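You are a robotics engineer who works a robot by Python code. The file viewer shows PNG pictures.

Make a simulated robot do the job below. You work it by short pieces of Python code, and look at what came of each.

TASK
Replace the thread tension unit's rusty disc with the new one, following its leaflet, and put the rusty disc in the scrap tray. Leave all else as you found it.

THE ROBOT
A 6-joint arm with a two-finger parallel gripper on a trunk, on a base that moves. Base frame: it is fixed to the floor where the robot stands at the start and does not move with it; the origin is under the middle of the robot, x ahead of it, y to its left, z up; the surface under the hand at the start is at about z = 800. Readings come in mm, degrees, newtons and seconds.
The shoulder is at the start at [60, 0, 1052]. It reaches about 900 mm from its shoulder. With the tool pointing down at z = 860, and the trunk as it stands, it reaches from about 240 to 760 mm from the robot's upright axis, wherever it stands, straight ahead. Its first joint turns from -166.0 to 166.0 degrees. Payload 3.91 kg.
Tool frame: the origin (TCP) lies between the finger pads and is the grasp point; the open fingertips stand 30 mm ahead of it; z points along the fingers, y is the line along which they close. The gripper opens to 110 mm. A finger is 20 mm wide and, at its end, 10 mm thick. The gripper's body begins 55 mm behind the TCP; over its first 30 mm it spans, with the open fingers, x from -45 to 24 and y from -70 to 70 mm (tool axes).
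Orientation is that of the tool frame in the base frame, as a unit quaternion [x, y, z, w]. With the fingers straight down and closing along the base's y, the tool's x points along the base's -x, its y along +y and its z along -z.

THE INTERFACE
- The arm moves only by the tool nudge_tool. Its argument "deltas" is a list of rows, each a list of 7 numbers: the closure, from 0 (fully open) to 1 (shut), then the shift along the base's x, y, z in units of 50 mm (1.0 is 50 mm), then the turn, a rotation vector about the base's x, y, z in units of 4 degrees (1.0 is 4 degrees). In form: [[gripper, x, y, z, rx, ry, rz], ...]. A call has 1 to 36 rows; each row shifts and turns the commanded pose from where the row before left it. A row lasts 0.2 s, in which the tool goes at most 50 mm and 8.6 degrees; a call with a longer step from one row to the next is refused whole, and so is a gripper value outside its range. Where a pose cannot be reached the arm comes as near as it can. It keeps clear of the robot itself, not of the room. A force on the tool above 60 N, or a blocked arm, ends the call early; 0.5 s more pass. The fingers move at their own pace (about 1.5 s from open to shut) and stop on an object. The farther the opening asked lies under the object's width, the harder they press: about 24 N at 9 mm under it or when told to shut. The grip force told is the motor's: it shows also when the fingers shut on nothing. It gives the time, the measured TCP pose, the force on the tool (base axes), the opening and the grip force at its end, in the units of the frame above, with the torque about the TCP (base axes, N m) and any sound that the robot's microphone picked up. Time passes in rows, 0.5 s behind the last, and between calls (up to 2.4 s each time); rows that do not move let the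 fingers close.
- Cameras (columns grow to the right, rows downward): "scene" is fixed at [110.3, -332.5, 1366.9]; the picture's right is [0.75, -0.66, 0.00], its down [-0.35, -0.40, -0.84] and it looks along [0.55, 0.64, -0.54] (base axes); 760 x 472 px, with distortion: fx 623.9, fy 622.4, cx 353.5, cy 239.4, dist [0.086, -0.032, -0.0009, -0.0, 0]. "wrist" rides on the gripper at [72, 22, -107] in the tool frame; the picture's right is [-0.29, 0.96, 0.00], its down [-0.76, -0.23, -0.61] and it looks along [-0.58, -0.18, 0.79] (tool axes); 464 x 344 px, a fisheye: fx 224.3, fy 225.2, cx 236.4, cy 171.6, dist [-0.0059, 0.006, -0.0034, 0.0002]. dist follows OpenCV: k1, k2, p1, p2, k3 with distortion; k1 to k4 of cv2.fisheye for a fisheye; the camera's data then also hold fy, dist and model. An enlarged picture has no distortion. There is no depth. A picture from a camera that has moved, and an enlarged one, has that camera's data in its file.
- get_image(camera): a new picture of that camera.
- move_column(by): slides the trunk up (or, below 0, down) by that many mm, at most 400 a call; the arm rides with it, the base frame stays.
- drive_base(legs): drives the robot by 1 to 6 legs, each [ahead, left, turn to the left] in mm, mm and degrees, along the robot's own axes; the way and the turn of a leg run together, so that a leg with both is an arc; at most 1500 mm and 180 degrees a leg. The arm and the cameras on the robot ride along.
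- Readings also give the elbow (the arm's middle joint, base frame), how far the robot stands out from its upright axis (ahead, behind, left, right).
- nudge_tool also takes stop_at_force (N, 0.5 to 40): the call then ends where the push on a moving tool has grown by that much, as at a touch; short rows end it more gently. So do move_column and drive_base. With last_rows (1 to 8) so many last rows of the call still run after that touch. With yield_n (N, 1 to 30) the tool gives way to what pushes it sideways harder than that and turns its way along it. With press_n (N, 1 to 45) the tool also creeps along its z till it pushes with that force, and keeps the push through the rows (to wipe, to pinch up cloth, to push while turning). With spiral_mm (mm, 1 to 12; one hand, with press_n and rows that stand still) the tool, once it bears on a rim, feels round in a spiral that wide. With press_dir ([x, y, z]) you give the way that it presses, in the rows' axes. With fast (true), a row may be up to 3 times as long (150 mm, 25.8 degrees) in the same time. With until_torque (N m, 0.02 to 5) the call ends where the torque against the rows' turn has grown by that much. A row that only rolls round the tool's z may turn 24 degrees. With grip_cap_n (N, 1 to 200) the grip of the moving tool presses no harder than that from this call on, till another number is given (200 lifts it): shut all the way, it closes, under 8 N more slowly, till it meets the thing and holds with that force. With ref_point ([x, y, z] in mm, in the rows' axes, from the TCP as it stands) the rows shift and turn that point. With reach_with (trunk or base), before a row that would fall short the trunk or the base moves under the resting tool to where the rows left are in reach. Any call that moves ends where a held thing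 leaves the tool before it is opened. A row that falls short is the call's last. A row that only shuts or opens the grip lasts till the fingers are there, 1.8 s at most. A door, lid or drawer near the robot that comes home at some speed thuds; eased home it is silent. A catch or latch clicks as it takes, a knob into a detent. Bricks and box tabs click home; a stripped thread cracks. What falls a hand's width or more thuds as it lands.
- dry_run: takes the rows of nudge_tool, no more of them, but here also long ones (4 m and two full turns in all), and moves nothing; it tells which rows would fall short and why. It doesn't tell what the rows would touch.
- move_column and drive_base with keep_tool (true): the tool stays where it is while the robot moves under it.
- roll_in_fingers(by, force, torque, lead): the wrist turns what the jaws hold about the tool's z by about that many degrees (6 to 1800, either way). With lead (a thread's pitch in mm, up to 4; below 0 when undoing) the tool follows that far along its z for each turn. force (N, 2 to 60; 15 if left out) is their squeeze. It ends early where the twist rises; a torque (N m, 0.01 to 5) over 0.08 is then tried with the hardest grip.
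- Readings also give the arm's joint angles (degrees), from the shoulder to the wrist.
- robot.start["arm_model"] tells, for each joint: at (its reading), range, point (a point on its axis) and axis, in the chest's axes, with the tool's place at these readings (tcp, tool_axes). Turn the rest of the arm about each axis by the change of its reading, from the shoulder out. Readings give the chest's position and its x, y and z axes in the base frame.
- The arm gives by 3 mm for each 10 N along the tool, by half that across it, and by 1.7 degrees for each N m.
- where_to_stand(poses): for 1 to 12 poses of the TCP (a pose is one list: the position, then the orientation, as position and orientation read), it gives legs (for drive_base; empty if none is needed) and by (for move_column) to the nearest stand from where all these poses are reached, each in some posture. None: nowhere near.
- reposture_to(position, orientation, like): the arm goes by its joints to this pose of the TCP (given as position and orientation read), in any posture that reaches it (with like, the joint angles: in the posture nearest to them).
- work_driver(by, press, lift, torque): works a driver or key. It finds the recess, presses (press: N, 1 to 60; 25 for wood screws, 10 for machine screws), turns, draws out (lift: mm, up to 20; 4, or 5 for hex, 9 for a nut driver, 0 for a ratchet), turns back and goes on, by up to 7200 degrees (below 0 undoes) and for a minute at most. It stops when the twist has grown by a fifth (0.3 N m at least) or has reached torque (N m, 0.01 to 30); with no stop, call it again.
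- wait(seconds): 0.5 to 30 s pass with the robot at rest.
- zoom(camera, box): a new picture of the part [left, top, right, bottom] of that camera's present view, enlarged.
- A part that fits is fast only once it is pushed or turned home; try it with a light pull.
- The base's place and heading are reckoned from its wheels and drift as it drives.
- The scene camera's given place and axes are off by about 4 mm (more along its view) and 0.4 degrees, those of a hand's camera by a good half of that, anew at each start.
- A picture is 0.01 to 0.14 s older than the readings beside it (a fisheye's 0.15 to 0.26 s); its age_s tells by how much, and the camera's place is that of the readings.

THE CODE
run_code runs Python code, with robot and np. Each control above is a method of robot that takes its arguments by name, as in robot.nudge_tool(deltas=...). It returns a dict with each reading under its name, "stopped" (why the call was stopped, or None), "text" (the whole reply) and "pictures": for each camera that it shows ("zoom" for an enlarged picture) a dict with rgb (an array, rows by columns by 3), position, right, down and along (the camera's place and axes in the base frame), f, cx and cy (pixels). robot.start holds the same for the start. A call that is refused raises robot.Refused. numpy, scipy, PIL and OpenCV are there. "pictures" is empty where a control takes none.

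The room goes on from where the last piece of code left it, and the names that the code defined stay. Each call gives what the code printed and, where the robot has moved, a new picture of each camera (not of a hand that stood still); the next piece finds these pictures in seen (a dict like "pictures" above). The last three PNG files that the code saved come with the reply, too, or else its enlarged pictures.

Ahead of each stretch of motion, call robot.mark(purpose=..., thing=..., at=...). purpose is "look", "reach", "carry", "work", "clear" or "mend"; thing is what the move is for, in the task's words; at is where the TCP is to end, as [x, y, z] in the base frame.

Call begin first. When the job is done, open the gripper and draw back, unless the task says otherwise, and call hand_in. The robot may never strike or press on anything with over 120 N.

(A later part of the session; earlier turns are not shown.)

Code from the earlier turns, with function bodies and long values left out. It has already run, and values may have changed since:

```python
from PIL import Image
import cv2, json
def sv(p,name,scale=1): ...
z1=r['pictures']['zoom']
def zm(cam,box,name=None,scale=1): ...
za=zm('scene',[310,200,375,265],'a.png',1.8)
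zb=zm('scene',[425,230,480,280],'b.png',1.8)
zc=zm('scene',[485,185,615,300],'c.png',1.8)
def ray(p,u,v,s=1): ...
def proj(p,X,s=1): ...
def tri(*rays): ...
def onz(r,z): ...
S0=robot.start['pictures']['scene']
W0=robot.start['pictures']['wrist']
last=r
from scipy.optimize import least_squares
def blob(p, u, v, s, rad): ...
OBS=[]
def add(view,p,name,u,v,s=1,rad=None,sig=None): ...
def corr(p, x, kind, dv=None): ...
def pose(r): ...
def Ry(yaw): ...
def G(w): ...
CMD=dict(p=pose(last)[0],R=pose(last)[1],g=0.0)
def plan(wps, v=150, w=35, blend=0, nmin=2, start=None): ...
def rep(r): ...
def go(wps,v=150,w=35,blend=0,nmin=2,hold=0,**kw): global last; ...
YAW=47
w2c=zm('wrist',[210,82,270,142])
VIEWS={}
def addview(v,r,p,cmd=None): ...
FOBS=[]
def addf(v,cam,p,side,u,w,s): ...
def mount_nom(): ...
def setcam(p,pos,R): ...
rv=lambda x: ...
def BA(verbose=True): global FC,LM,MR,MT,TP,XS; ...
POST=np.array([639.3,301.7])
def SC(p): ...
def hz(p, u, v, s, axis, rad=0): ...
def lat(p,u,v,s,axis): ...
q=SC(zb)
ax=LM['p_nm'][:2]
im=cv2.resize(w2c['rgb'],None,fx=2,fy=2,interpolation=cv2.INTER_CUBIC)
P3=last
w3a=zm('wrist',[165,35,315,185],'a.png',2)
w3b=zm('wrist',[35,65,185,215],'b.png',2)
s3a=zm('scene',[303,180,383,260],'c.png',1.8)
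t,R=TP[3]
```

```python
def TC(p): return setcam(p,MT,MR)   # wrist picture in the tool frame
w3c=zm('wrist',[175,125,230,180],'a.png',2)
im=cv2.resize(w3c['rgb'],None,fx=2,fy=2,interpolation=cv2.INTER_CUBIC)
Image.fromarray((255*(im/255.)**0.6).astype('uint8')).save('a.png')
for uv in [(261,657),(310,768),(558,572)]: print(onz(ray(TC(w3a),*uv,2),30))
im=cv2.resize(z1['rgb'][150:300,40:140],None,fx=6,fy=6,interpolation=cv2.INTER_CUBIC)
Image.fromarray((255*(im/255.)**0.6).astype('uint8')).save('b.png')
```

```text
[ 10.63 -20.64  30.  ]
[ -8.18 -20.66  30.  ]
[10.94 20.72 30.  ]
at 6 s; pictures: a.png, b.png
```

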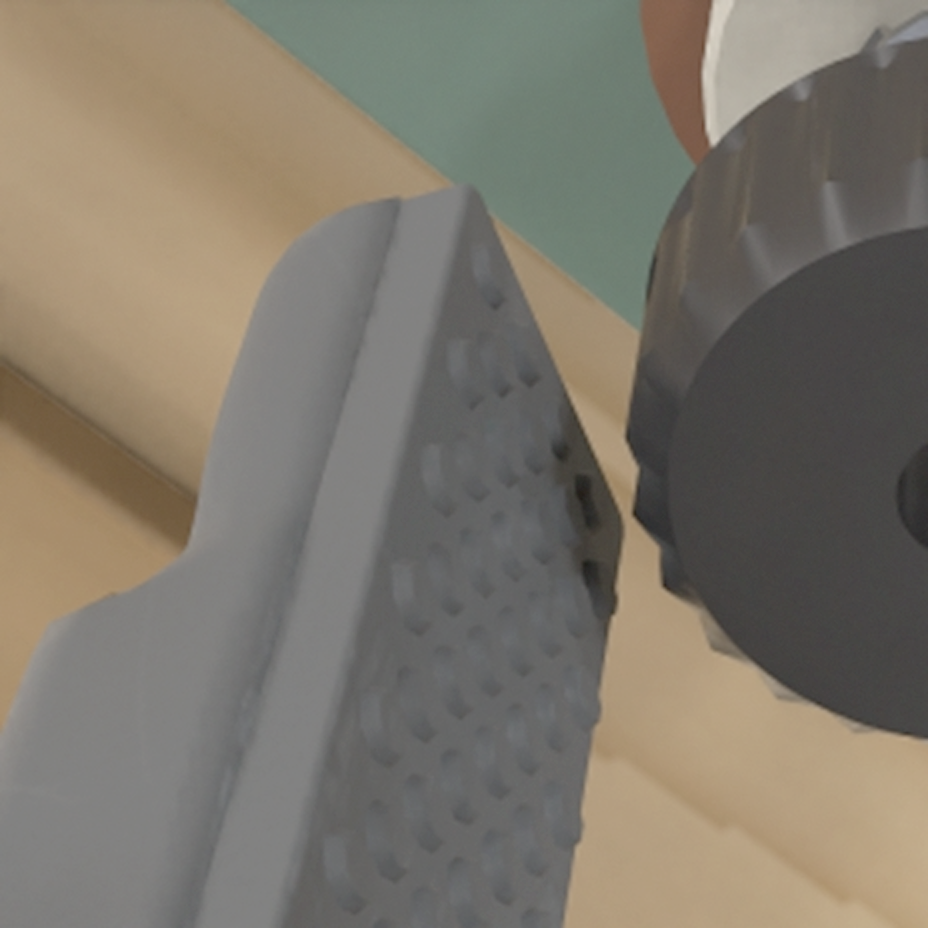

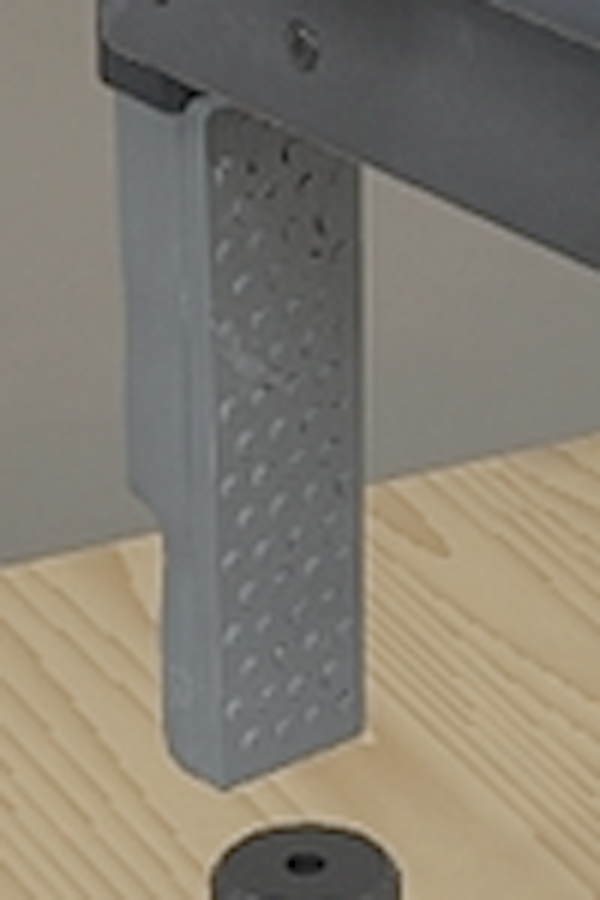

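```python
import inspect
FAR=[({k:x for k,x in w3c.items() if k!='rgb'},(470,185),(623,525))]
for uv in FAR[0][1:]: print(onz(ray(TC(w3c),*uv,2),30))
def BA(verbose=True):
    global XS,MT,MR,LM,TP,FC
    names=sorted({o[2] for o in OBS}); views=sorted(VIEWS); mt,mR=mount_nom(); nv=len(views)
    L0=[LM[n] if n in LM else tri(*[ray(o[1],o[3],o[4]) for o in OBS if o[2]==n])[0] for n in names]
    x0=np.concatenate([np.zeros(12),[9.5,1,30],np.zeros(6*nv),np.ravel(L0)])
    def un(x): return x[:6],x[6:12],x[12:15],{v:x[15+6*i:21+6*i] for i,v in enumerate(views)},dict(zip(names,x[15+6*nv:].reshape(-1,3)))
    def f(x):
        xs,xw,fc,dv,L=un(x); res=[]
        tp={v:(VIEWS[v]['t']+dv[v][:3],rv(dv[v][3:])*VIEWS[v]['R']) for v in views}
        cw={v:(t+R.apply(mt+xw[:3]),R*mR*rv(xw[3:])) for v,(t,R) in tp.items()}
        for v,p,n,u,w,sg in OBS:
            q=corr(p,xs,0) if v=='S' else setcam(p,*cw[v]); res+=list((proj(q,L[n])[0]-[u,w])/sg)
        for v,c,p,sd,u,w in FOBS:
            q=corr(p,xs,0) if c=='S' else setcam(p,*cw[v]); X=tp[v][0]+tp[v][1].apply([fc[0],sd*(VIEWS[v]['w']/2+fc[1]),fc[2]])
            res+=list((proj(q,X)[0]-[u,w])/[0.8,1.0])
        for p,a,b in FAR:
            q=setcam(p,mt+xw[:3],mR*rv(xw[3:])); res.append((onz(ray(q,*a,2),fc[2])[0]+onz(ray(q,*b,2),fc[2])[0])/2/0.2)
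        res+=list(xs/[6,6,8,.4,.5,.4])+list(xw/[2,2,2.5,.25,.25,.25])+list((fc-[9.5,1,30])/[1.5,.5,.4])
        for v in views:
            V=VIEWS[v]; t,R=tp[v]; res+=list(dv[v]/[.5,.5,.5,.12,.12,.12])
            res+=list((t+R.apply(mt)-V['cp'])/.5)+list(np.degrees((R*mR*V['cR'].inv()).as_rotvec())/.12)
            if V['cmd'] is not None: res+=list((t-V['cmd'][0])/.8)+list(np.degrees((R*V['cmd'][1].inv()).as_rotvec())/.2)
        for pre in ('u_','b_','p_'):
            zs=np.array([L[n][2] for n in names if n.startswith(pre)]); res+=list((zs-zs.mean())/0.05)
        return np.array(res)
    s=least_squares(f,x0); XS,xw,FC,dv,LM=un(s.x); MT=mt+xw[:3]; MR=mR*rv(xw[3:])
    TP={v:(VIEWS[v]['t']+dv[v][:3],rv(dv[v][3:])*VIEWS[v]['R']) for v in views}
    sd=un(np.sqrt(np.diag(np.linalg.inv(s.jac.T@s.jac))))
    if verbose:
        print('cost',2*s.cost,len(s.fun)-len(x0)); print('XS',XS,sd[0]); print('XW',xw,sd[1],MT); print('FC',FC,sd[2])
        for v in views: print('dv',v,dv[v],TP[v][0])
        for n in names: print(n,LM[n],sd[4][n])
        for i,o in enumerate(OBS):
            if np.abs(s.fun[2*i:2*i+2]).max()>2.5: print('resid',o[0],o[2],s.fun[2*i:2*i+2]*o[5])
        print('finger res',s.fun[2*len(OBS):2*len(OBS)+2*len(FOBS)])
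BA()
print(np.mean([LM[n] for n in LM if n.startswith('u_')],0))
t,R=TP[3]; print('nut in tool',R.inv().apply(LM['nut']-t), 'shift',LM['nut']-(t+R.apply([0,0,13])))
```

```text
[ 10.89 -20.62  30.  ]
[ -8.36 -20.5   30.  ]
cost 67.34134083296415 133
XS [ 1.71 -0.62  0.35  0.09 -0.04 -0.07] [2.   0.92 2.2  0.05 0.12 0.08]
XW [ 2.39  1.89 -3.84 -0.25  0.22 -0.03] [0.36 0.25 0.55 0.09 0.1  0.1 ] [  74.48   23.52 -110.31]
FC [ 9.8   1.04 30.1 ] [0.23 0.1  0.39]
dv 1 [0.23 0.6  0.06 0.08 0.07 0.04] [ 598.23  233.4  1089.76]
dv 2 [ 0.6  -0.01 -0.2   0.07 -0.08 -0.08] [641.3  297.49 950.6 ]
dv 3 [-0.25 -1.08 -0.72 -0.05 -0.06  0.07] [638.15 301.32 908.88]
b_fl [833.66 257.2  807.12] [0.79 0.57 0.66]
b_fr [790.78  87.56 807.09] [0.79 0.65 0.67]
b_nl [731.85 282.4  807.11] [0.53 0.43 0.66]
b_nr [689.28 112.87 807.11] [0.57 0.52 0.66]
disc [772.09 194.61 816.15] [0.67 0.51 0.67]
nut [640.01 302.55 895.64] [0.33 0.29 0.56]
p_fl [802.65 234.62 824.94] [0.72 0.53 0.63]
p_fm [788.25 178.11 824.94] [0.7  0.54 0.63]
p_fr [774.16 121.65 824.95] [0.72 0.59 0.63]
p_nl [748.14 248.25 824.95] [0.58 0.45 0.63]
p_nm [733.81 191.73 824.95] [0.57 0.45 0.63]
p_nr [719.57 135.18 824.95] [0.59 0.51 0.63]
u_fl [688.03 339.83 813.3 ] [0.45 0.39 0.62]
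u_fr [665.1  248.08 813.3 ] [0.39 0.32 0.61]
u_nl [615.72 357.7  813.3 ] [0.38 0.36 0.61]
u_nr [592.9  266.03 813.3 ] [0.34 0.31 0.61]
finger res [-0.68 -0.38  0.07 -0.26 -0.89  1.22  0.36  0.15 -0.04 -0.11 -0.76  0.46  0.23  0.43 -0.04  0.22 -0.31 -0.96]
[640.44 302.91 813.3 ]
nut in tool [-2.21 -0.55 13.24] shift [ 1.91  1.24 -0.25]
at 6 s; pictures: none, as the robot has not moved
```

```python
POST=np.array([640.2,302.7])
robot.mark(purpose='reach',thing="thread tension unit's nut",at=[641.1,303.0,909])
go([([641.1,303.0,909],Ry(YAW),G(36))],v=80)
robot.mark(purpose='work',thing="thread tension unit's nut",at=[641.1,303.0,910])
last=robot.roll_in_fingers(by=-360,force=15,lead=-1.0); print(last['text']); P4=last
s4=zm('scene',[310,200,375,265],'a.png',1.8)
w4a=zm('wrist',[165,35,315,185],'b.png',2)
```

```text
t 7.0 pos [639.4 301.6 908.7] err [-1.7 -1.4 -0.3] rot err [ 0.01  0.26 -0.08] F [-0.2, -0.4, -0.2] T [-0.01, -0.01, 0.02] w 36.3 gf 0.2 stop None
    joint angles: [-13.6, 41.3, 0.0, 86.9, 0.1, 52.1, -33.8]
    joints allow a turn about the tool's z of: [200.0, -140.0]
time: 24.0
position: [641.2, 305.5, 911.9]
orientation: [-0.402, 0.916, -0.002, -0.003]
wrist_force: [0.4, 0.5, -0.4]
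mean force: [-0.96, -0.53, -2.16]
wrist_torque: [-0.02, -0.01, 0.01]
gripper_width: 44.9
grip_force: 0.0
joint angles: [-13.9, 41.2, 0.0, 86.2, -0.3, 52.9, -33.7]
elbow: [400.2, 246.5, 1344.3]
trunk travel left (down, up): [-492.0, 98.0]
robot x, y, heading: [127.9, 197.1, -0.4]
stands out: [570.0, 296.0, 296.0, 296.0]
chest position: [129.6, 197.1, 1052.5]
chest axes: [[1.0, -0.0063, -0.0008], [0.0063, 1.0, -0.0007], [0.0008, 0.0007, 1.0]]
fingers rolled: -360.0
strokes: 4
at 24 s; pictures: scene, wrist, a.png, b.png
```

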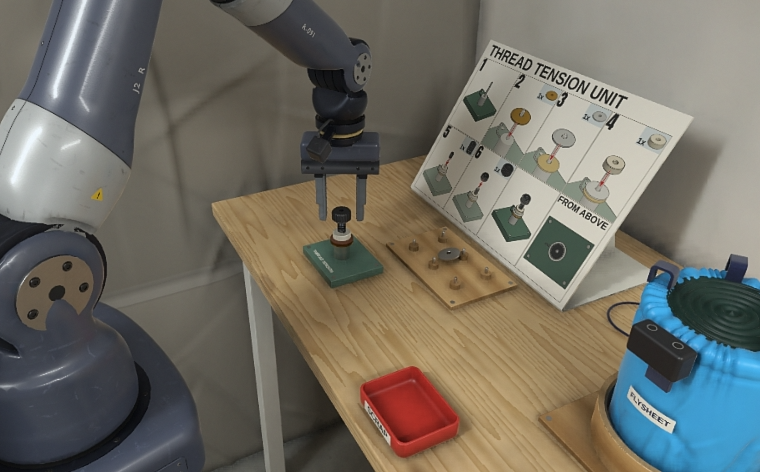

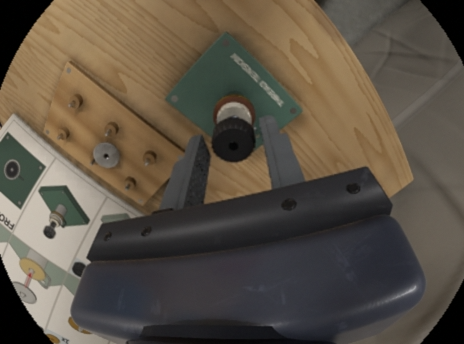

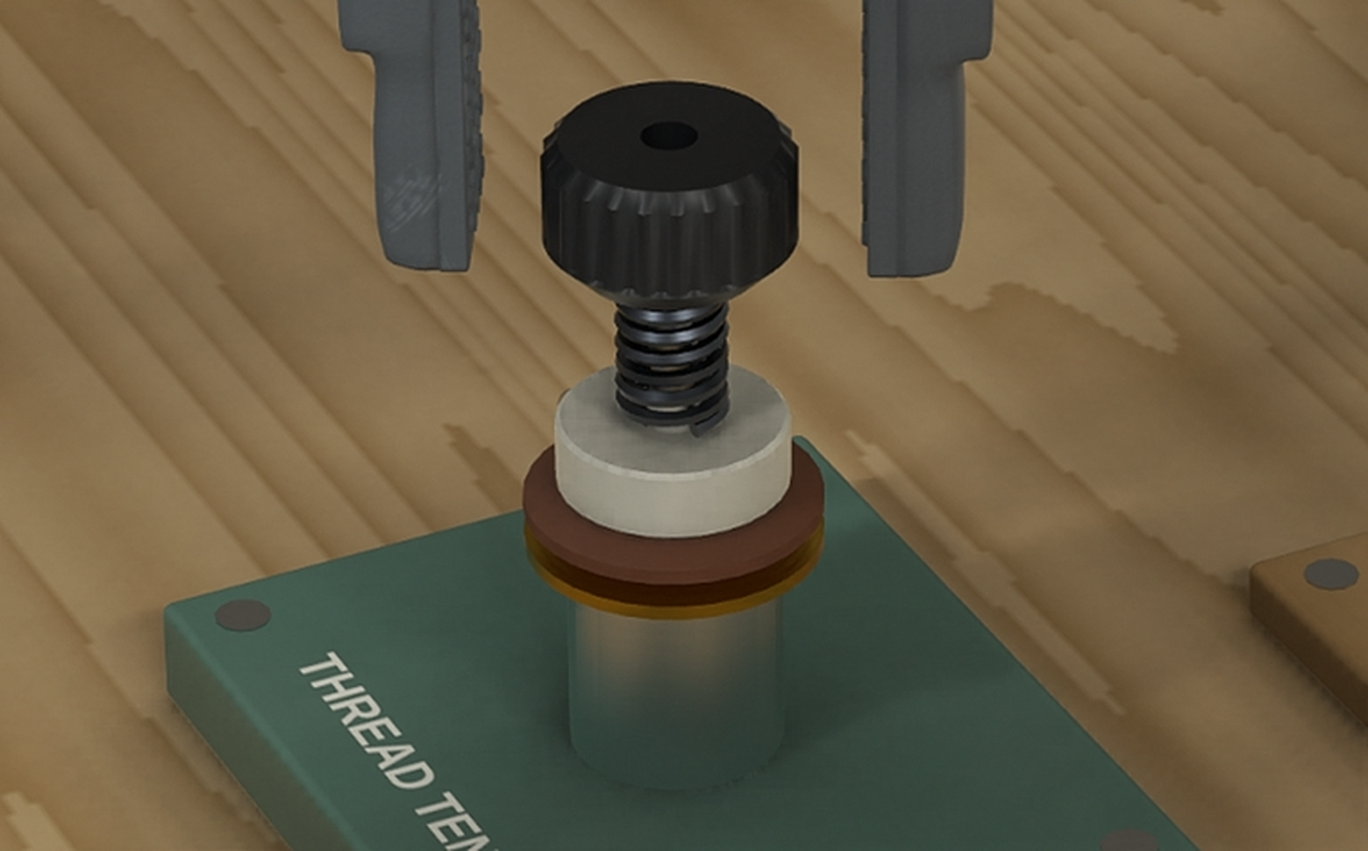

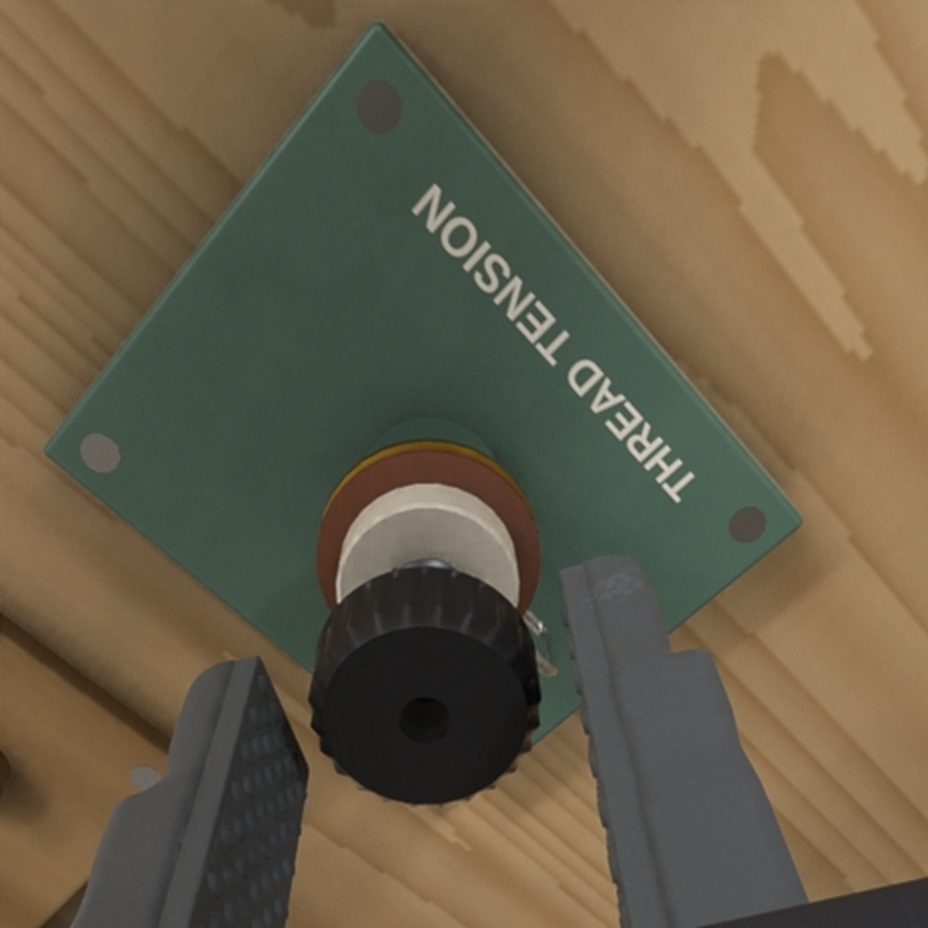

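```python
def WC(p,t,R): return setcam(p,t+R.apply(MT),R*MR)
def blob2(p,q,X,r):
    # centre of a flat spot of radius r at X: rectify onto its plane
    g=np.linspace(-2.6*r,2.6*r,105); xx,yy=np.meshgrid(g,g)
    uv=proj(q,np.stack([X[0]+xx.ravel(),X[1]+yy.ravel(),np.full(xx.size,X[2])],1)).astype('float32')
    H,W=p['rgb'].shape[:2]; c=proj(q,X)[0]
    if not(10<c[0]<W-10 and 10<c[1]<H-10): return None
    im=cv2.remap(p['rgb'],uv[:,0].reshape(xx.shape),uv[:,1].reshape(xx.shape),cv2.INTER_LINEAR,borderMode=cv2.BORDER_REPLICATE).astype(float)
    best=None
    for cx in np.arange(-1.2*r,1.21*r,0.2*r):
        for cy in np.arange(-1.2*r,1.21*r,0.2*r):
            d=np.hypot(xx-cx,yy-cy); a=im[d<0.8*r]; b=im[(d>1.2*r)&(d<1.45*r)]
            sc=np.linalg.norm(a.mean(0)-b.mean(0))/(np.sqrt(a.var(0).sum()+b.var(0).sum())+2)
            if best is None or sc>best[0]: best=(sc,cx,cy,a.mean(0),b.mean(0))
    sc,cx,cy,ci,co=best
    if sc<2.0: return None
    a=np.clip((((im-co)@(ci-co))/((ci-co)@(ci-co))-0.2)/0.6,0,1)*(np.hypot(xx-cx,yy-cy)<1.35*r)
    area=a.sum()*(g[1]-g[0])**2
    if not 0.8<area/(np.pi*r*r)<1.2: return None
    return proj(q,X+[(a*xx).sum()/a.sum(),(a*yy).sum()/a.sum(),0])[0]
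def zoom_at(cam,X,half,r=None,name=None,s=2):
    r=r or last
    if cam=='wrist': c=proj(WC(W0,*pose(r)),X)[0]; Wd,Ht=464,344
    else: c=proj(SC(S0),X)[0]; Wd,Ht=760,472
    if not(0<c[0]<Wd and 0<c[1]<Ht): return None
    c=np.clip(c,half,[Wd-half,Ht-half])
    return zm(cam,[int(round(x)) for x in (c[0]-half,c[1]-half,c[0]+half,c[1]+half)],name,s)
def loc(r=None,view=None,verbose=True):
    r=r or last; t0,R0_=pose(r); ob=[]
    for n in LM:
        if n[:2] in('u_','b_'):
            try: p=zoom_at('wrist',LM[n],30,r)
            except robot.Refused: p=None
            if p is None: continue
            uv=blob2(p,WC(p,t0,R0_),LM[n],3.0 if n[0]=='u' else 3.5)
            if uv is not None: ob.append((n,p,uv))
    def f(x):
        t,R=t0+x[:3],rv(x[3:])*R0_
        return np.concatenate([(proj(WC(p,t,R),LM[n])[0]-uv)/0.6 for n,p,uv in ob]+[x/[.7,.7,.7,.15,.15,.15]])
    s=least_squares(f,np.zeros(6),loss='soft_l1',f_scale=2); t,R=t0+s.x[:3],rv(s.x[3:])*R0_
    if verbose: print('loc',[o[0] for o in ob],'res',np.abs(s.fun[:-6]).max().round(1) if ob else None,'d',s.x,'tcp',t,'tip',t+R.apply([0,0,30]),'z axis',np.degrees(R.apply([0,0,1])[:2]))
    if view is not None and ob:
        addview(view,r,ob[0][1])
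        for n,p,uv in ob: add(view,p,n,*uv,1,sig=0.5)
    return t,R
t,R=loc(); print('nut in tool',R.inv().apply([*POST,889]-t))
print(hz(SC(s4),669,135.5,1.8,POST),hz(SC(za),669,143,1.8,POST))
```

```text
loc ['b_fl', 'b_fr', 'b_nr'] res 0.4 d [ 0.09 -1.31  0.68 -0.11 -0.03 -0.06] tcp [641.29 304.19 912.58] tip [641.2  303.95 882.59] z axis [-0.19 -0.46]
nut in tool [ 1.65 -0.14 23.6 ]
896.4091032446485 895.4044793678514
at 24 s; pictures: 046_zoom.png, 047_zoom.png, 048_zoom.png
```

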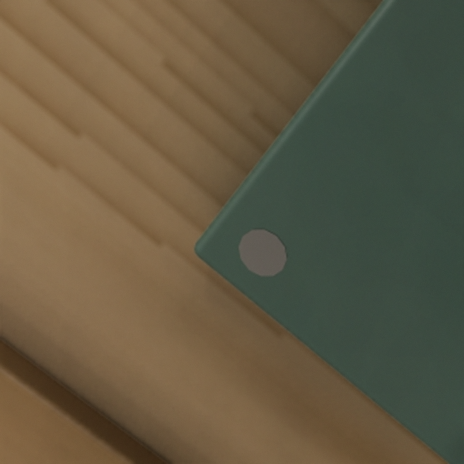

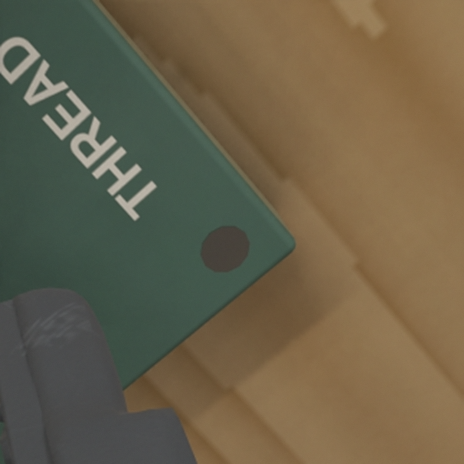

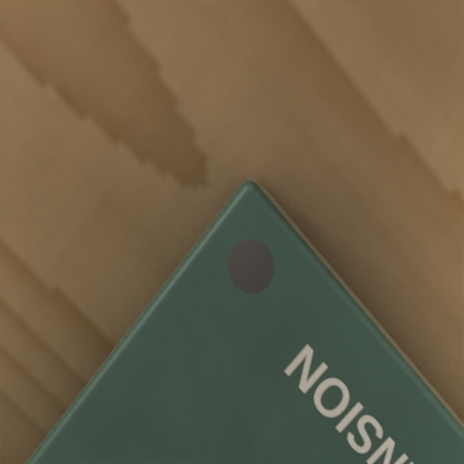

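```python
import re
def loc(r=None,view=None,verbose=True):
    r=r or last; t0,R0_=pose(r); ob=[]
    for n in LM:
        if n[:2] in('u_','b_'):
            try: p=zoom_at('wrist',LM[n],30,r)
            except robot.Refused: p=None
            if p is None: continue
            uv=blob2(p,WC(p,t0,R0_),LM[n],3.5)
            if uv is not None: ob.append((n,p,uv))
    def f(x):
        t,R=t0+x[:3],rv(x[3:])*R0_
        return np.concatenate([(proj(WC(p,t,R),LM[n])[0]-uv)/0.6 for n,p,uv in ob]+[x/[.7,.7,.7,.15,.15,.15]])
    s=least_squares(f,np.zeros(6),loss='soft_l1',f_scale=2); t,R=t0+s.x[:3],rv(s.x[3:])*R0_
    if verbose: print('loc',[o[0] for o in ob],'res',np.abs(s.fun[:-6]).max().round(1) if ob else None,'d',s.x,'tcp',t,'tip',t+R.apply([0,0,30]),'z axis',np.degrees(R.apply([0,0,1])[:2]))
    if view is not None and ob:
        addview(view,r,ob[0][1])
        for n,p,uv in ob: add(view,p,n,*uv,1,sig=0.5)
    return t,R
t,R=loc(); print('nut in tool',R.inv().apply([*POST,889]-t))
CMD.update(p=t.copy(),R=R,g=G(45))
robot.mark(purpose='work',thing="thread tension unit's nut",at=[640.2,302.7,914])
go([([*POST,909.5],Ry(YAW),G(37))],v=80)
t,R=loc(); print('nut in tool',R.inv().apply([*POST,889]-t))
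last=robot.roll_in_fingers(by=-1800,force=15,lead=-1.0); print(last['text']); P5=last
s5=zm('scene',[310,190,375,255],'a.png',1.8)
w5a=zm('wrist',[165,35,315,185],'b.png',2)
```

```text
loc ['b_fl', 'b_fr', 'b_nr', 'u_fr', 'u_nl', 'u_nr'] res 0.8 d [ 0.16 -1.69  0.77 -0.03 -0.02 -0.03] tcp [641.36 303.81 912.67] tip [641.25 303.61 882.68] z axis [-0.21 -0.38]
nut in tool [ 1.43  0.15 23.69]
t 25.1 pos [638.5 303.3 909.8] err [-1.7  0.6  0.3] rot err [ 0.2  -0.16 -0.23] F [0.0, -0.3, -0.3] T [-0.02, 0.0, 0.02] w 36.7 gf 0.1 stop None
    joint angles: [-13.5, 41.0, 0.0, 87.2, 0.2, 51.5, -33.9]
    joints allow a turn about the tool's z of: [200.0, -130.0]
loc ['b_fl', 'b_fr', 'b_nr', 'u_fr', 'u_nl', 'u_nr'] res 0.8 d [ 1.11 -0.77 -0.22 -0.34  0.18  0.57] tcp [639.61 302.53 909.58] tip [639.6  302.45 879.58] z axis [-0.02 -0.15]
nut in tool [-0.57 -0.28 20.58]
time: 71.3
position: [640.2, 304.2, 917.3]
orientation: [0.982, -0.189, -0.007, 0.004]
wrist_force: [-0.5, 0.4, 0.7]
wrist_torque: [-0.01, 0.01, 0.05]
gripper_width: 29.0
grip_force: 12.9
joint angles: [-13.7, 40.7, 0.0, 86.0, 0.2, 54.2, -144.9]
elbow: [398.9, 246.0, 1347.9]
trunk travel left (down, up): [-492.0, 98.0]
robot x, y, heading: [127.9, 197.1, -0.4]
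stands out: [597.0, 296.0, 296.0, 296.0]
chest position: [129.6, 197.1, 1052.4]
chest axes: [[1.0, -0.0063, -0.0008], [0.0063, 1.0, -0.0007], [0.0009, 0.0007, 1.0]]
fingers rolled: -1190.0
strokes: 8
stopped: it has come off its thread and is still held
at 71 s; pictures: scene, wrist, a.png, b.png
```

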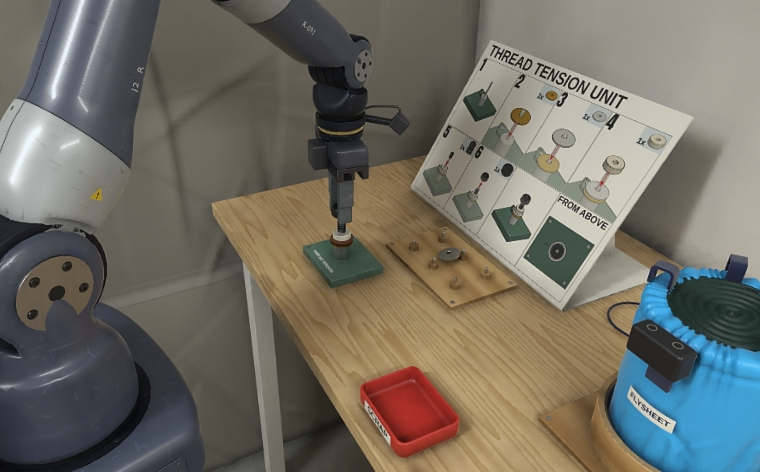

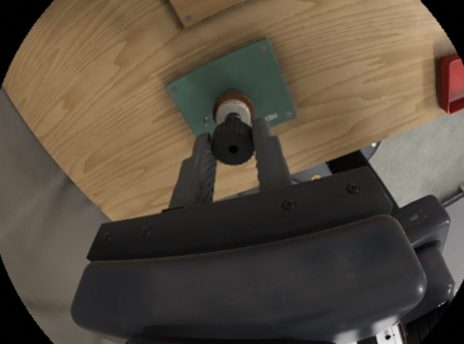

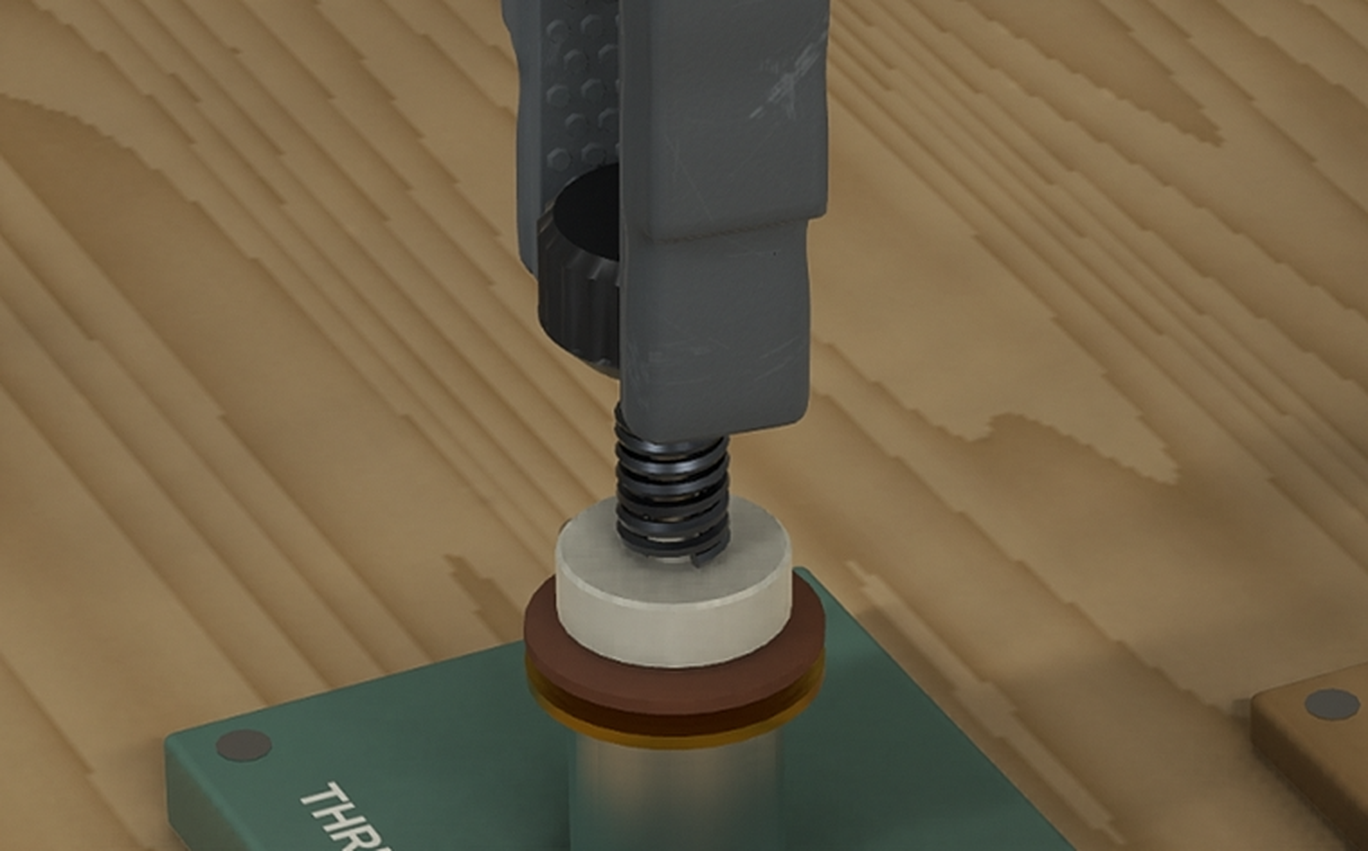

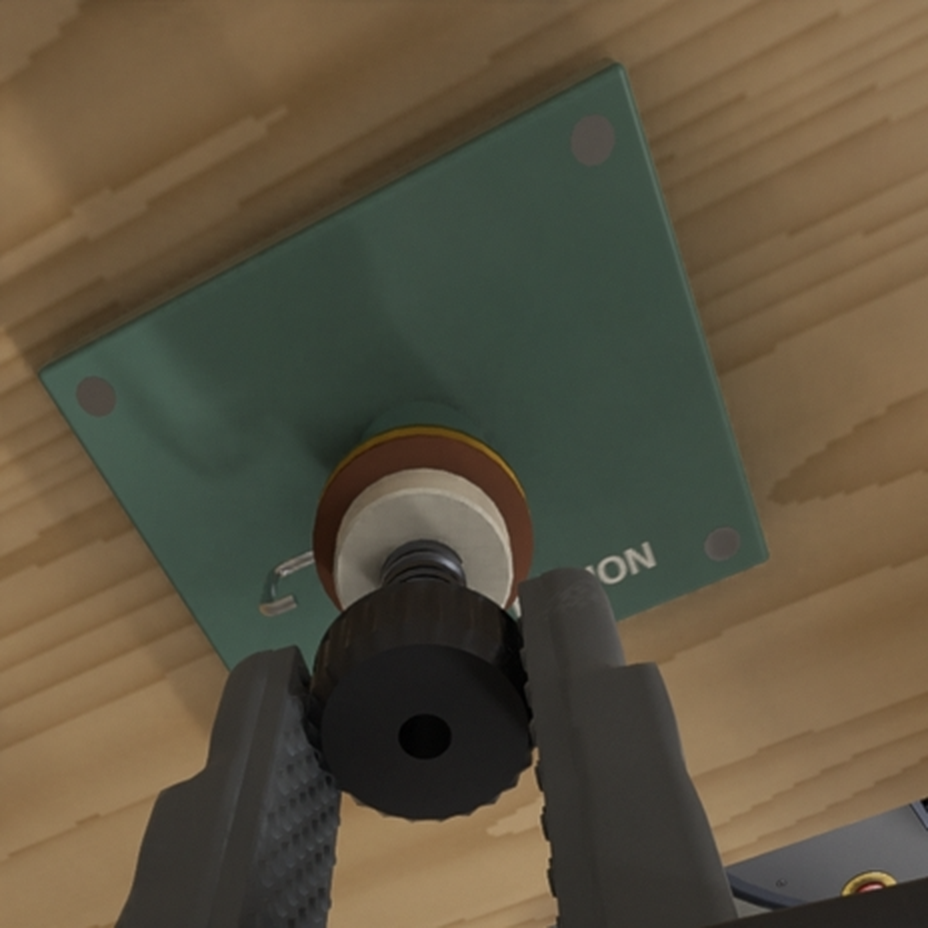

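```python
t,R=loc(view=5)
BA()
print(np.mean([LM[n] for n in LM if n.startswith('u_')],0))
n_=np.array([0.969,-0.247,0])
for a,b in [((180,656),(530,523)),((349,764),(395,373)),((190,779),(529,351)),((469,883),(299,196))]:
    X,e=tri(ray(WC(w3b,*TP[3]),*a,2),ray(SC(zc),*b,1.8)); print(X,e,X@n_)
w5c=zm('wrist',[203,112,263,172])
def gam(p,name,s=2,g=0.55):
    im=cv2.resize(p['rgb'],None,fx=s,fy=s,interpolation=cv2.INTER_CUBIC); im=(255*(im/255.)**g).astype('uint8')
    if name: Image.fromarray(im).save(name)
    return im
gam(w5c,'a.png');
```

```text
loc ['b_nl', 'u_fl', 'u_fr', 'u_nr'] res 1.2 d [-0.5  -0.42  0.48 -0.01 -0.08 -0.04] tcp [639.7  303.78 917.78] tip [639.28 303.61 887.78] z axis [-0.79 -0.31]
cost 77.33604878800355 147
XS [ 2.03 -0.59 -0.24  0.08 -0.06 -0.07] [1.93 0.91 2.11 0.05 0.12 0.08]
XW [ 2.37  1.8  -3.99 -0.2   0.22  0.  ] [0.35 0.24 0.53 0.08 0.09 0.1 ] [  74.43   23.66 -110.43]
FC [ 9.76  1.07 30.11] [0.21 0.1  0.39]
dv 1 [0.27 0.6  0.08 0.1  0.07 0.05] [ 598.27  233.4  1089.78]
dv 2 [ 0.66 -0.02 -0.28  0.1  -0.05 -0.07] [641.36 297.48 950.52]
dv 3 [-0.21 -1.1  -0.83 -0.03 -0.03  0.08] [638.19 301.3  908.77]
dv 5 [-0.42 -0.68  0.18  0.1  -0.02 -0.03] [639.78 303.52 917.48]
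b_fl [833.74 257.14 806.98] [0.62 0.51 0.61]
b_fr [790.87  87.4  806.95] [0.68 0.6  0.62]
b_nl [731.85 282.36 806.97] [0.36 0.34 0.61]
b_nr [689.33 112.72 806.97] [0.49 0.47 0.61]
disc [772.17 194.53 816.  ] [0.55 0.46 0.64]
nut [640.08 302.6  895.49] [0.27 0.26 0.55]
p_fl [802.74 234.56 824.8 ] [0.58 0.49 0.6 ]
p_fm [788.35 178.01 824.8 ] [0.59 0.5  0.6 ]
p_fr [774.26 121.52 824.81] [0.62 0.54 0.6 ]
p_nl [748.21 248.21 824.81] [0.45 0.39 0.6 ]
p_nm [733.88 191.65 824.81] [0.46 0.41 0.59]
p_nr [719.64 135.06 824.81] [0.51 0.47 0.59]
u_fl [688.03 339.8  813.09] [0.3  0.31 0.57]
u_fr [665.2  248.05 813.08] [0.27 0.26 0.57]
u_nl [615.75 357.77 813.09] [0.27 0.29 0.57]
u_nr [592.9  266.04 813.1 ] [0.24 0.25 0.57]
finger res [-0.71 -0.52  0.13 -0.32 -0.91  1.2   0.29  0.13 -0.22 -0.11 -0.8   0.31  0.31  0.37 -0.04  0.19 -0.39 -0.98]
[640.47 302.91 813.09]
[836.51  93.08 833.11] [0.0, 0.0] 787.5908067039143
[853.63 141.5  840.11] [0.15, 0.15] 792.2118115701978
[856.92 112.46 857.79] [0.05, 0.05] 802.579741916124
[875.7  187.09 855.9 ] [0.07, 0.07] 802.3389165000859
at 71 s; pictures: a.png
```

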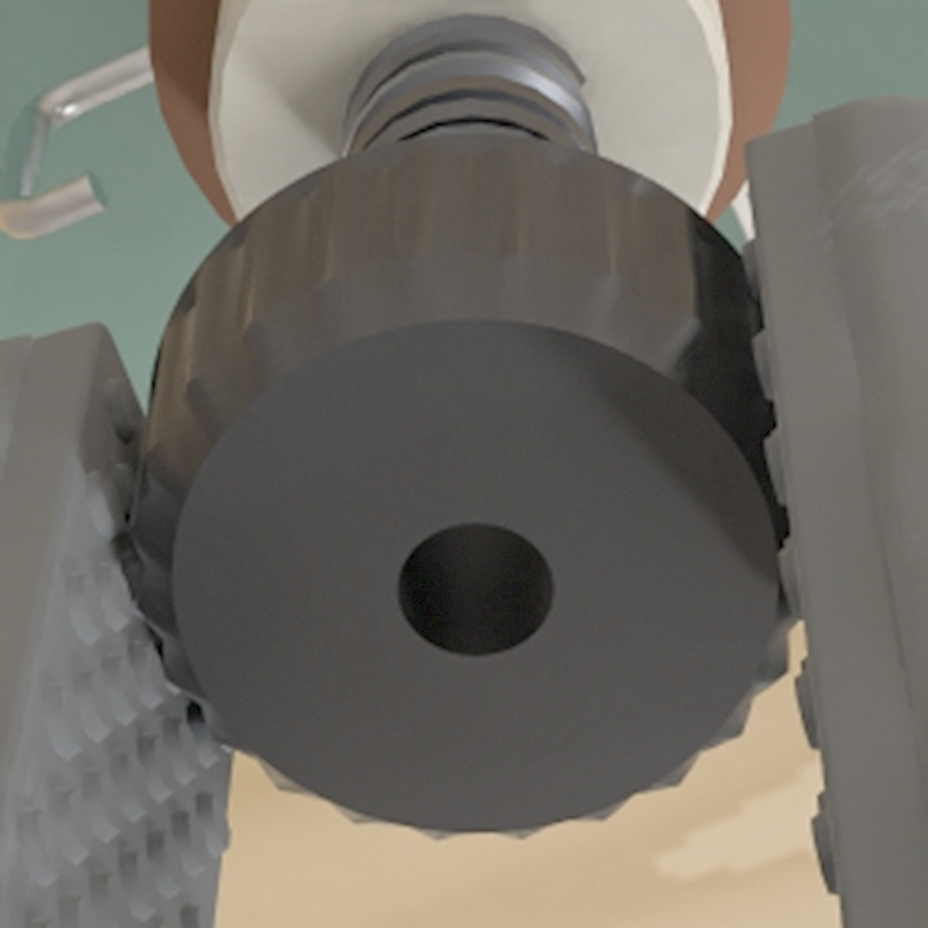

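```python
q=WC(w2c,*TP[2]); a=onz(ray(q,234,668,2),LM['nut'][2]); b=onz(ray(q,696,668,2),LM['nut'][2]); DN=np.linalg.norm(a-b); print('top face dia',DN)
def circ_in_tool(p,pts,D,s=2):
    # level circle of known diameter from rim points
    q=TC(p); rs=[ray(q,*uv,s) for uv in pts]
    so=least_squares(lambda x:[np.linalg.norm(onz(r,x[2])[:2]-x[:2])-D/2 for r in rs],[0,0,20]); return so.x,so.fun
print(circ_in_tool(w5c,[(173,578),(779,578),(476,319),(476,832)],DN))
t,R=TP[5]; print('post in tool',R.inv().apply([*POST,903]-t))
CMD.update(p=t.copy(),R=R,g=1.0)
PN=LM['p_nr'][:2].copy()
wps=[([*POST,940],Ry(158.2),1.0),([650,285,945],Ry(148),1.0),([*PN,900],Ry(YAW),1.0),([*PN,866],Ry(YAW),1.0)]
rows,_=plan(wps,v=110,w=40,blend=10); print(len(rows),np.abs(np.array(rows)[:,6]).max()*4,robot.dry_run(deltas=rows)['text'])
robot.mark(purpose='carry',thing="thread tension unit's nut",at=[*PN,851])
go(wps,v=110,w=40,blend=10,hold=1,grip_cap_n=15); P6=last
t,R=loc(view=6)
s6=zoom_at('scene',[*PN,835],32,name='a.png',s=1.8)
w6=zm('wrist',[193,92,273,172]); gam(w6,'b.png');
```

```text
top face dia 26.068445313092695
(array([ 0.73,  0.09, 13.42]), array([ 0.05,  0.05, -0.06, -0.05]))
post in tool [ 0.88  0.48 14.47]
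19 7.7505898619429665 every row is in reach
t 75.6 pos [720.2 134.8 866.2] err [ 0.56 -0.26  0.2 ] rot err [0.11 0.05 0.03] F [-0.1, 0.1, -0.1] T [0.03, -0.02, 0.01] w 29.0 gf 12.7 stop None
    joint angles: [6.4, 54.1, 0.0, 71.3, 0.1, 54.6, -53.8]
    joints allow a turn about the tool's z of: [220.0, -110.0]
loc ['b_fr', 'b_nr', 'u_fl', 'u_fr', 'u_nr'] res 1.5 d [ 0.06 -1.79 -0.48 -0.1  -0.03 -0.1 ] tcp [720.26 133.01 865.72] tip [720.25 133.01 835.72] z axis [-0.01  0.  ]
at 76 s; pictures: scene, wrist, a.png, b.png
```

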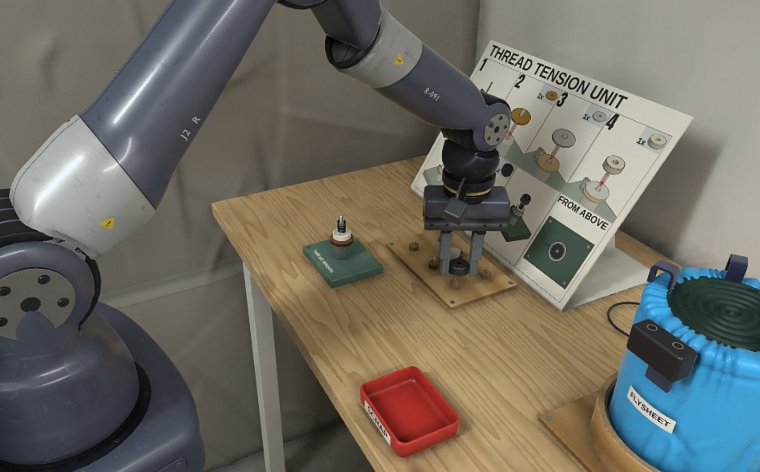

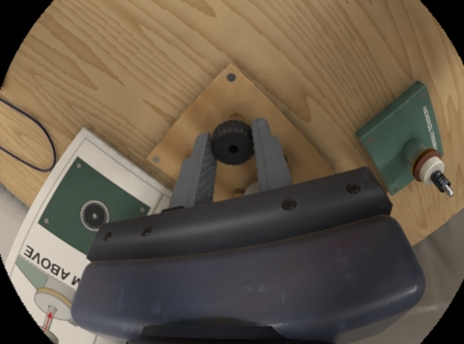

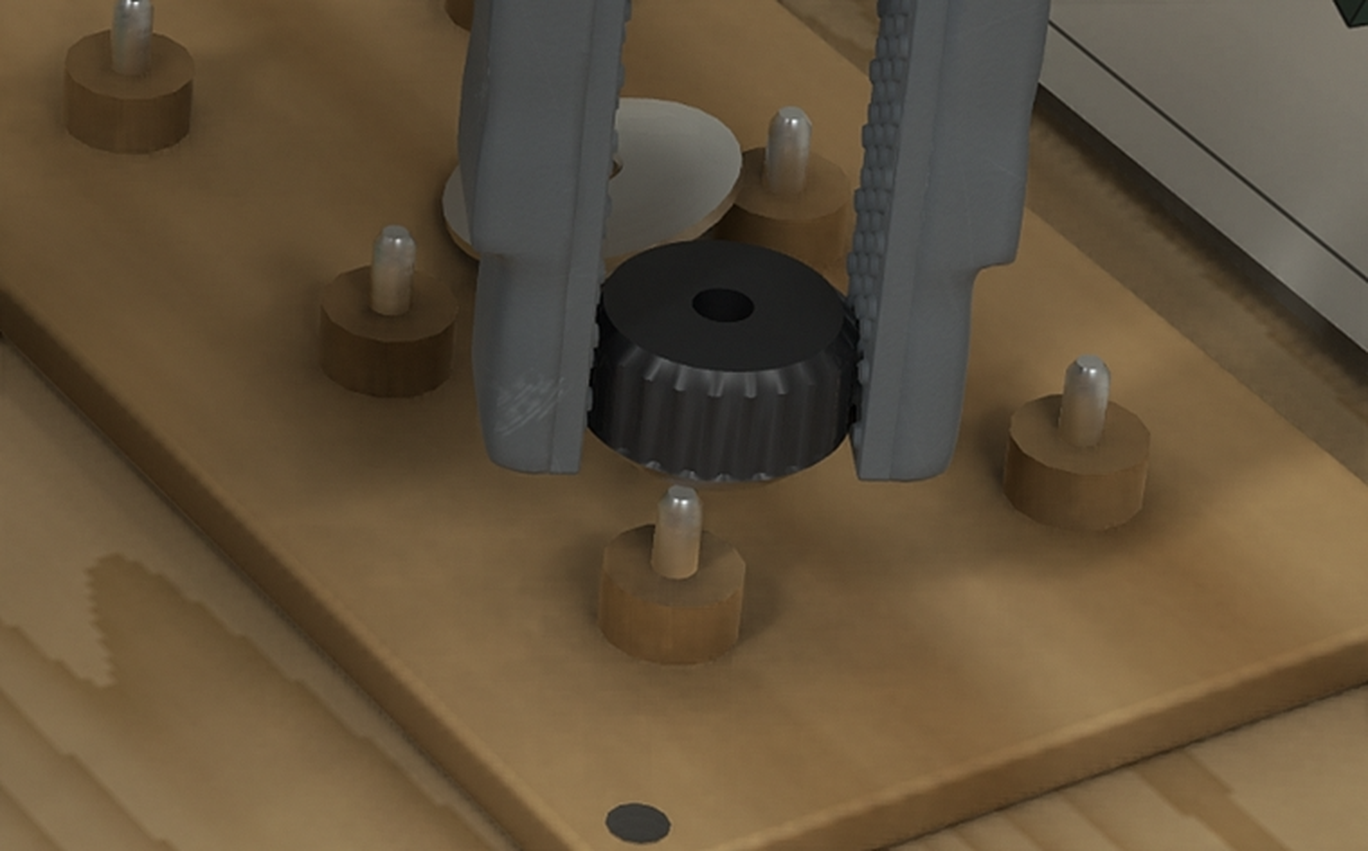

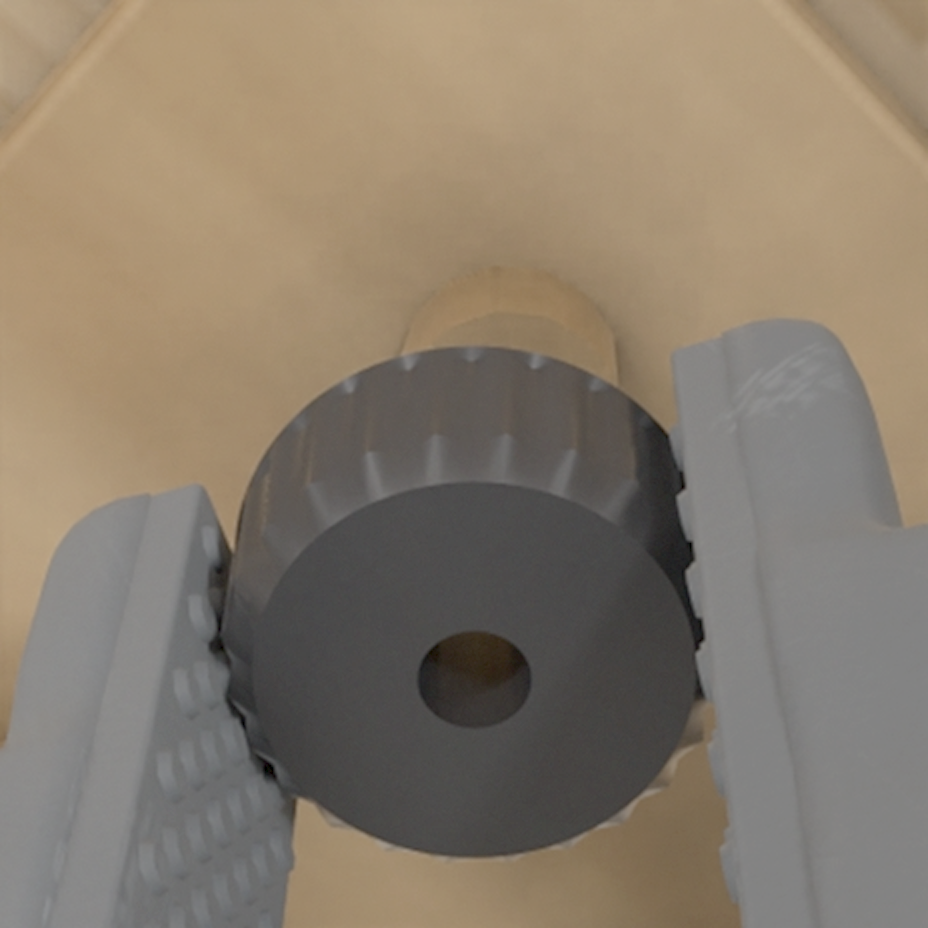

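```python
addf(6,'S',s6,1,579,472,1.8); addf(6,'S',s6,-1,859,478,1.8); addf(6,'W',w6,1,672,353,2); addf(6,'W',w6,-1,202,485,2)
BA(False); print(MT,FC,XS); t,R=TP[6]; print(t)
X,e=tri(ray(SC(s6),723,305,1.8),ray(WC(w6,t,R),475,679,2)); print('nut top',X,e,'in tool',R.inv().apply(X-t),'peg',LM['p_nr'],'shift',LM['p_nr'][:2]-X[:2])
print(circ_in_tool(w6,[(254,668),(696,668),(475,482),(475,857)],DN))
print('peg lat',lat(SC(s6),681,492,1.8,LM['p_nr'][:2]))
s6p=zm('scene',[310,200,375,265],'a.png',1.8)
w6p=zoom_at('wrist',[*POST,865],28,name='b.png')
```

```text
[  74.     23.57 -109.96] [ 9.67  0.87 30.1 ] [ 2.7  -1.16  4.28  0.07 -0.11 -0.07]
[719.98 133.82 866.01]
nut top [719.77 133.54 851.88] [0.06, 0.06] in tool [ 0.35 -0.06 14.13] peg [719.18 135.98 825.43] shift [-0.6   2.44]
(array([ 0.14, -0.06, 14.42]), array([ 0.04,  0.04, -0.04, -0.04]))
peg lat 0.010156221791987718
at 76 s; pictures: a.png, b.png
```

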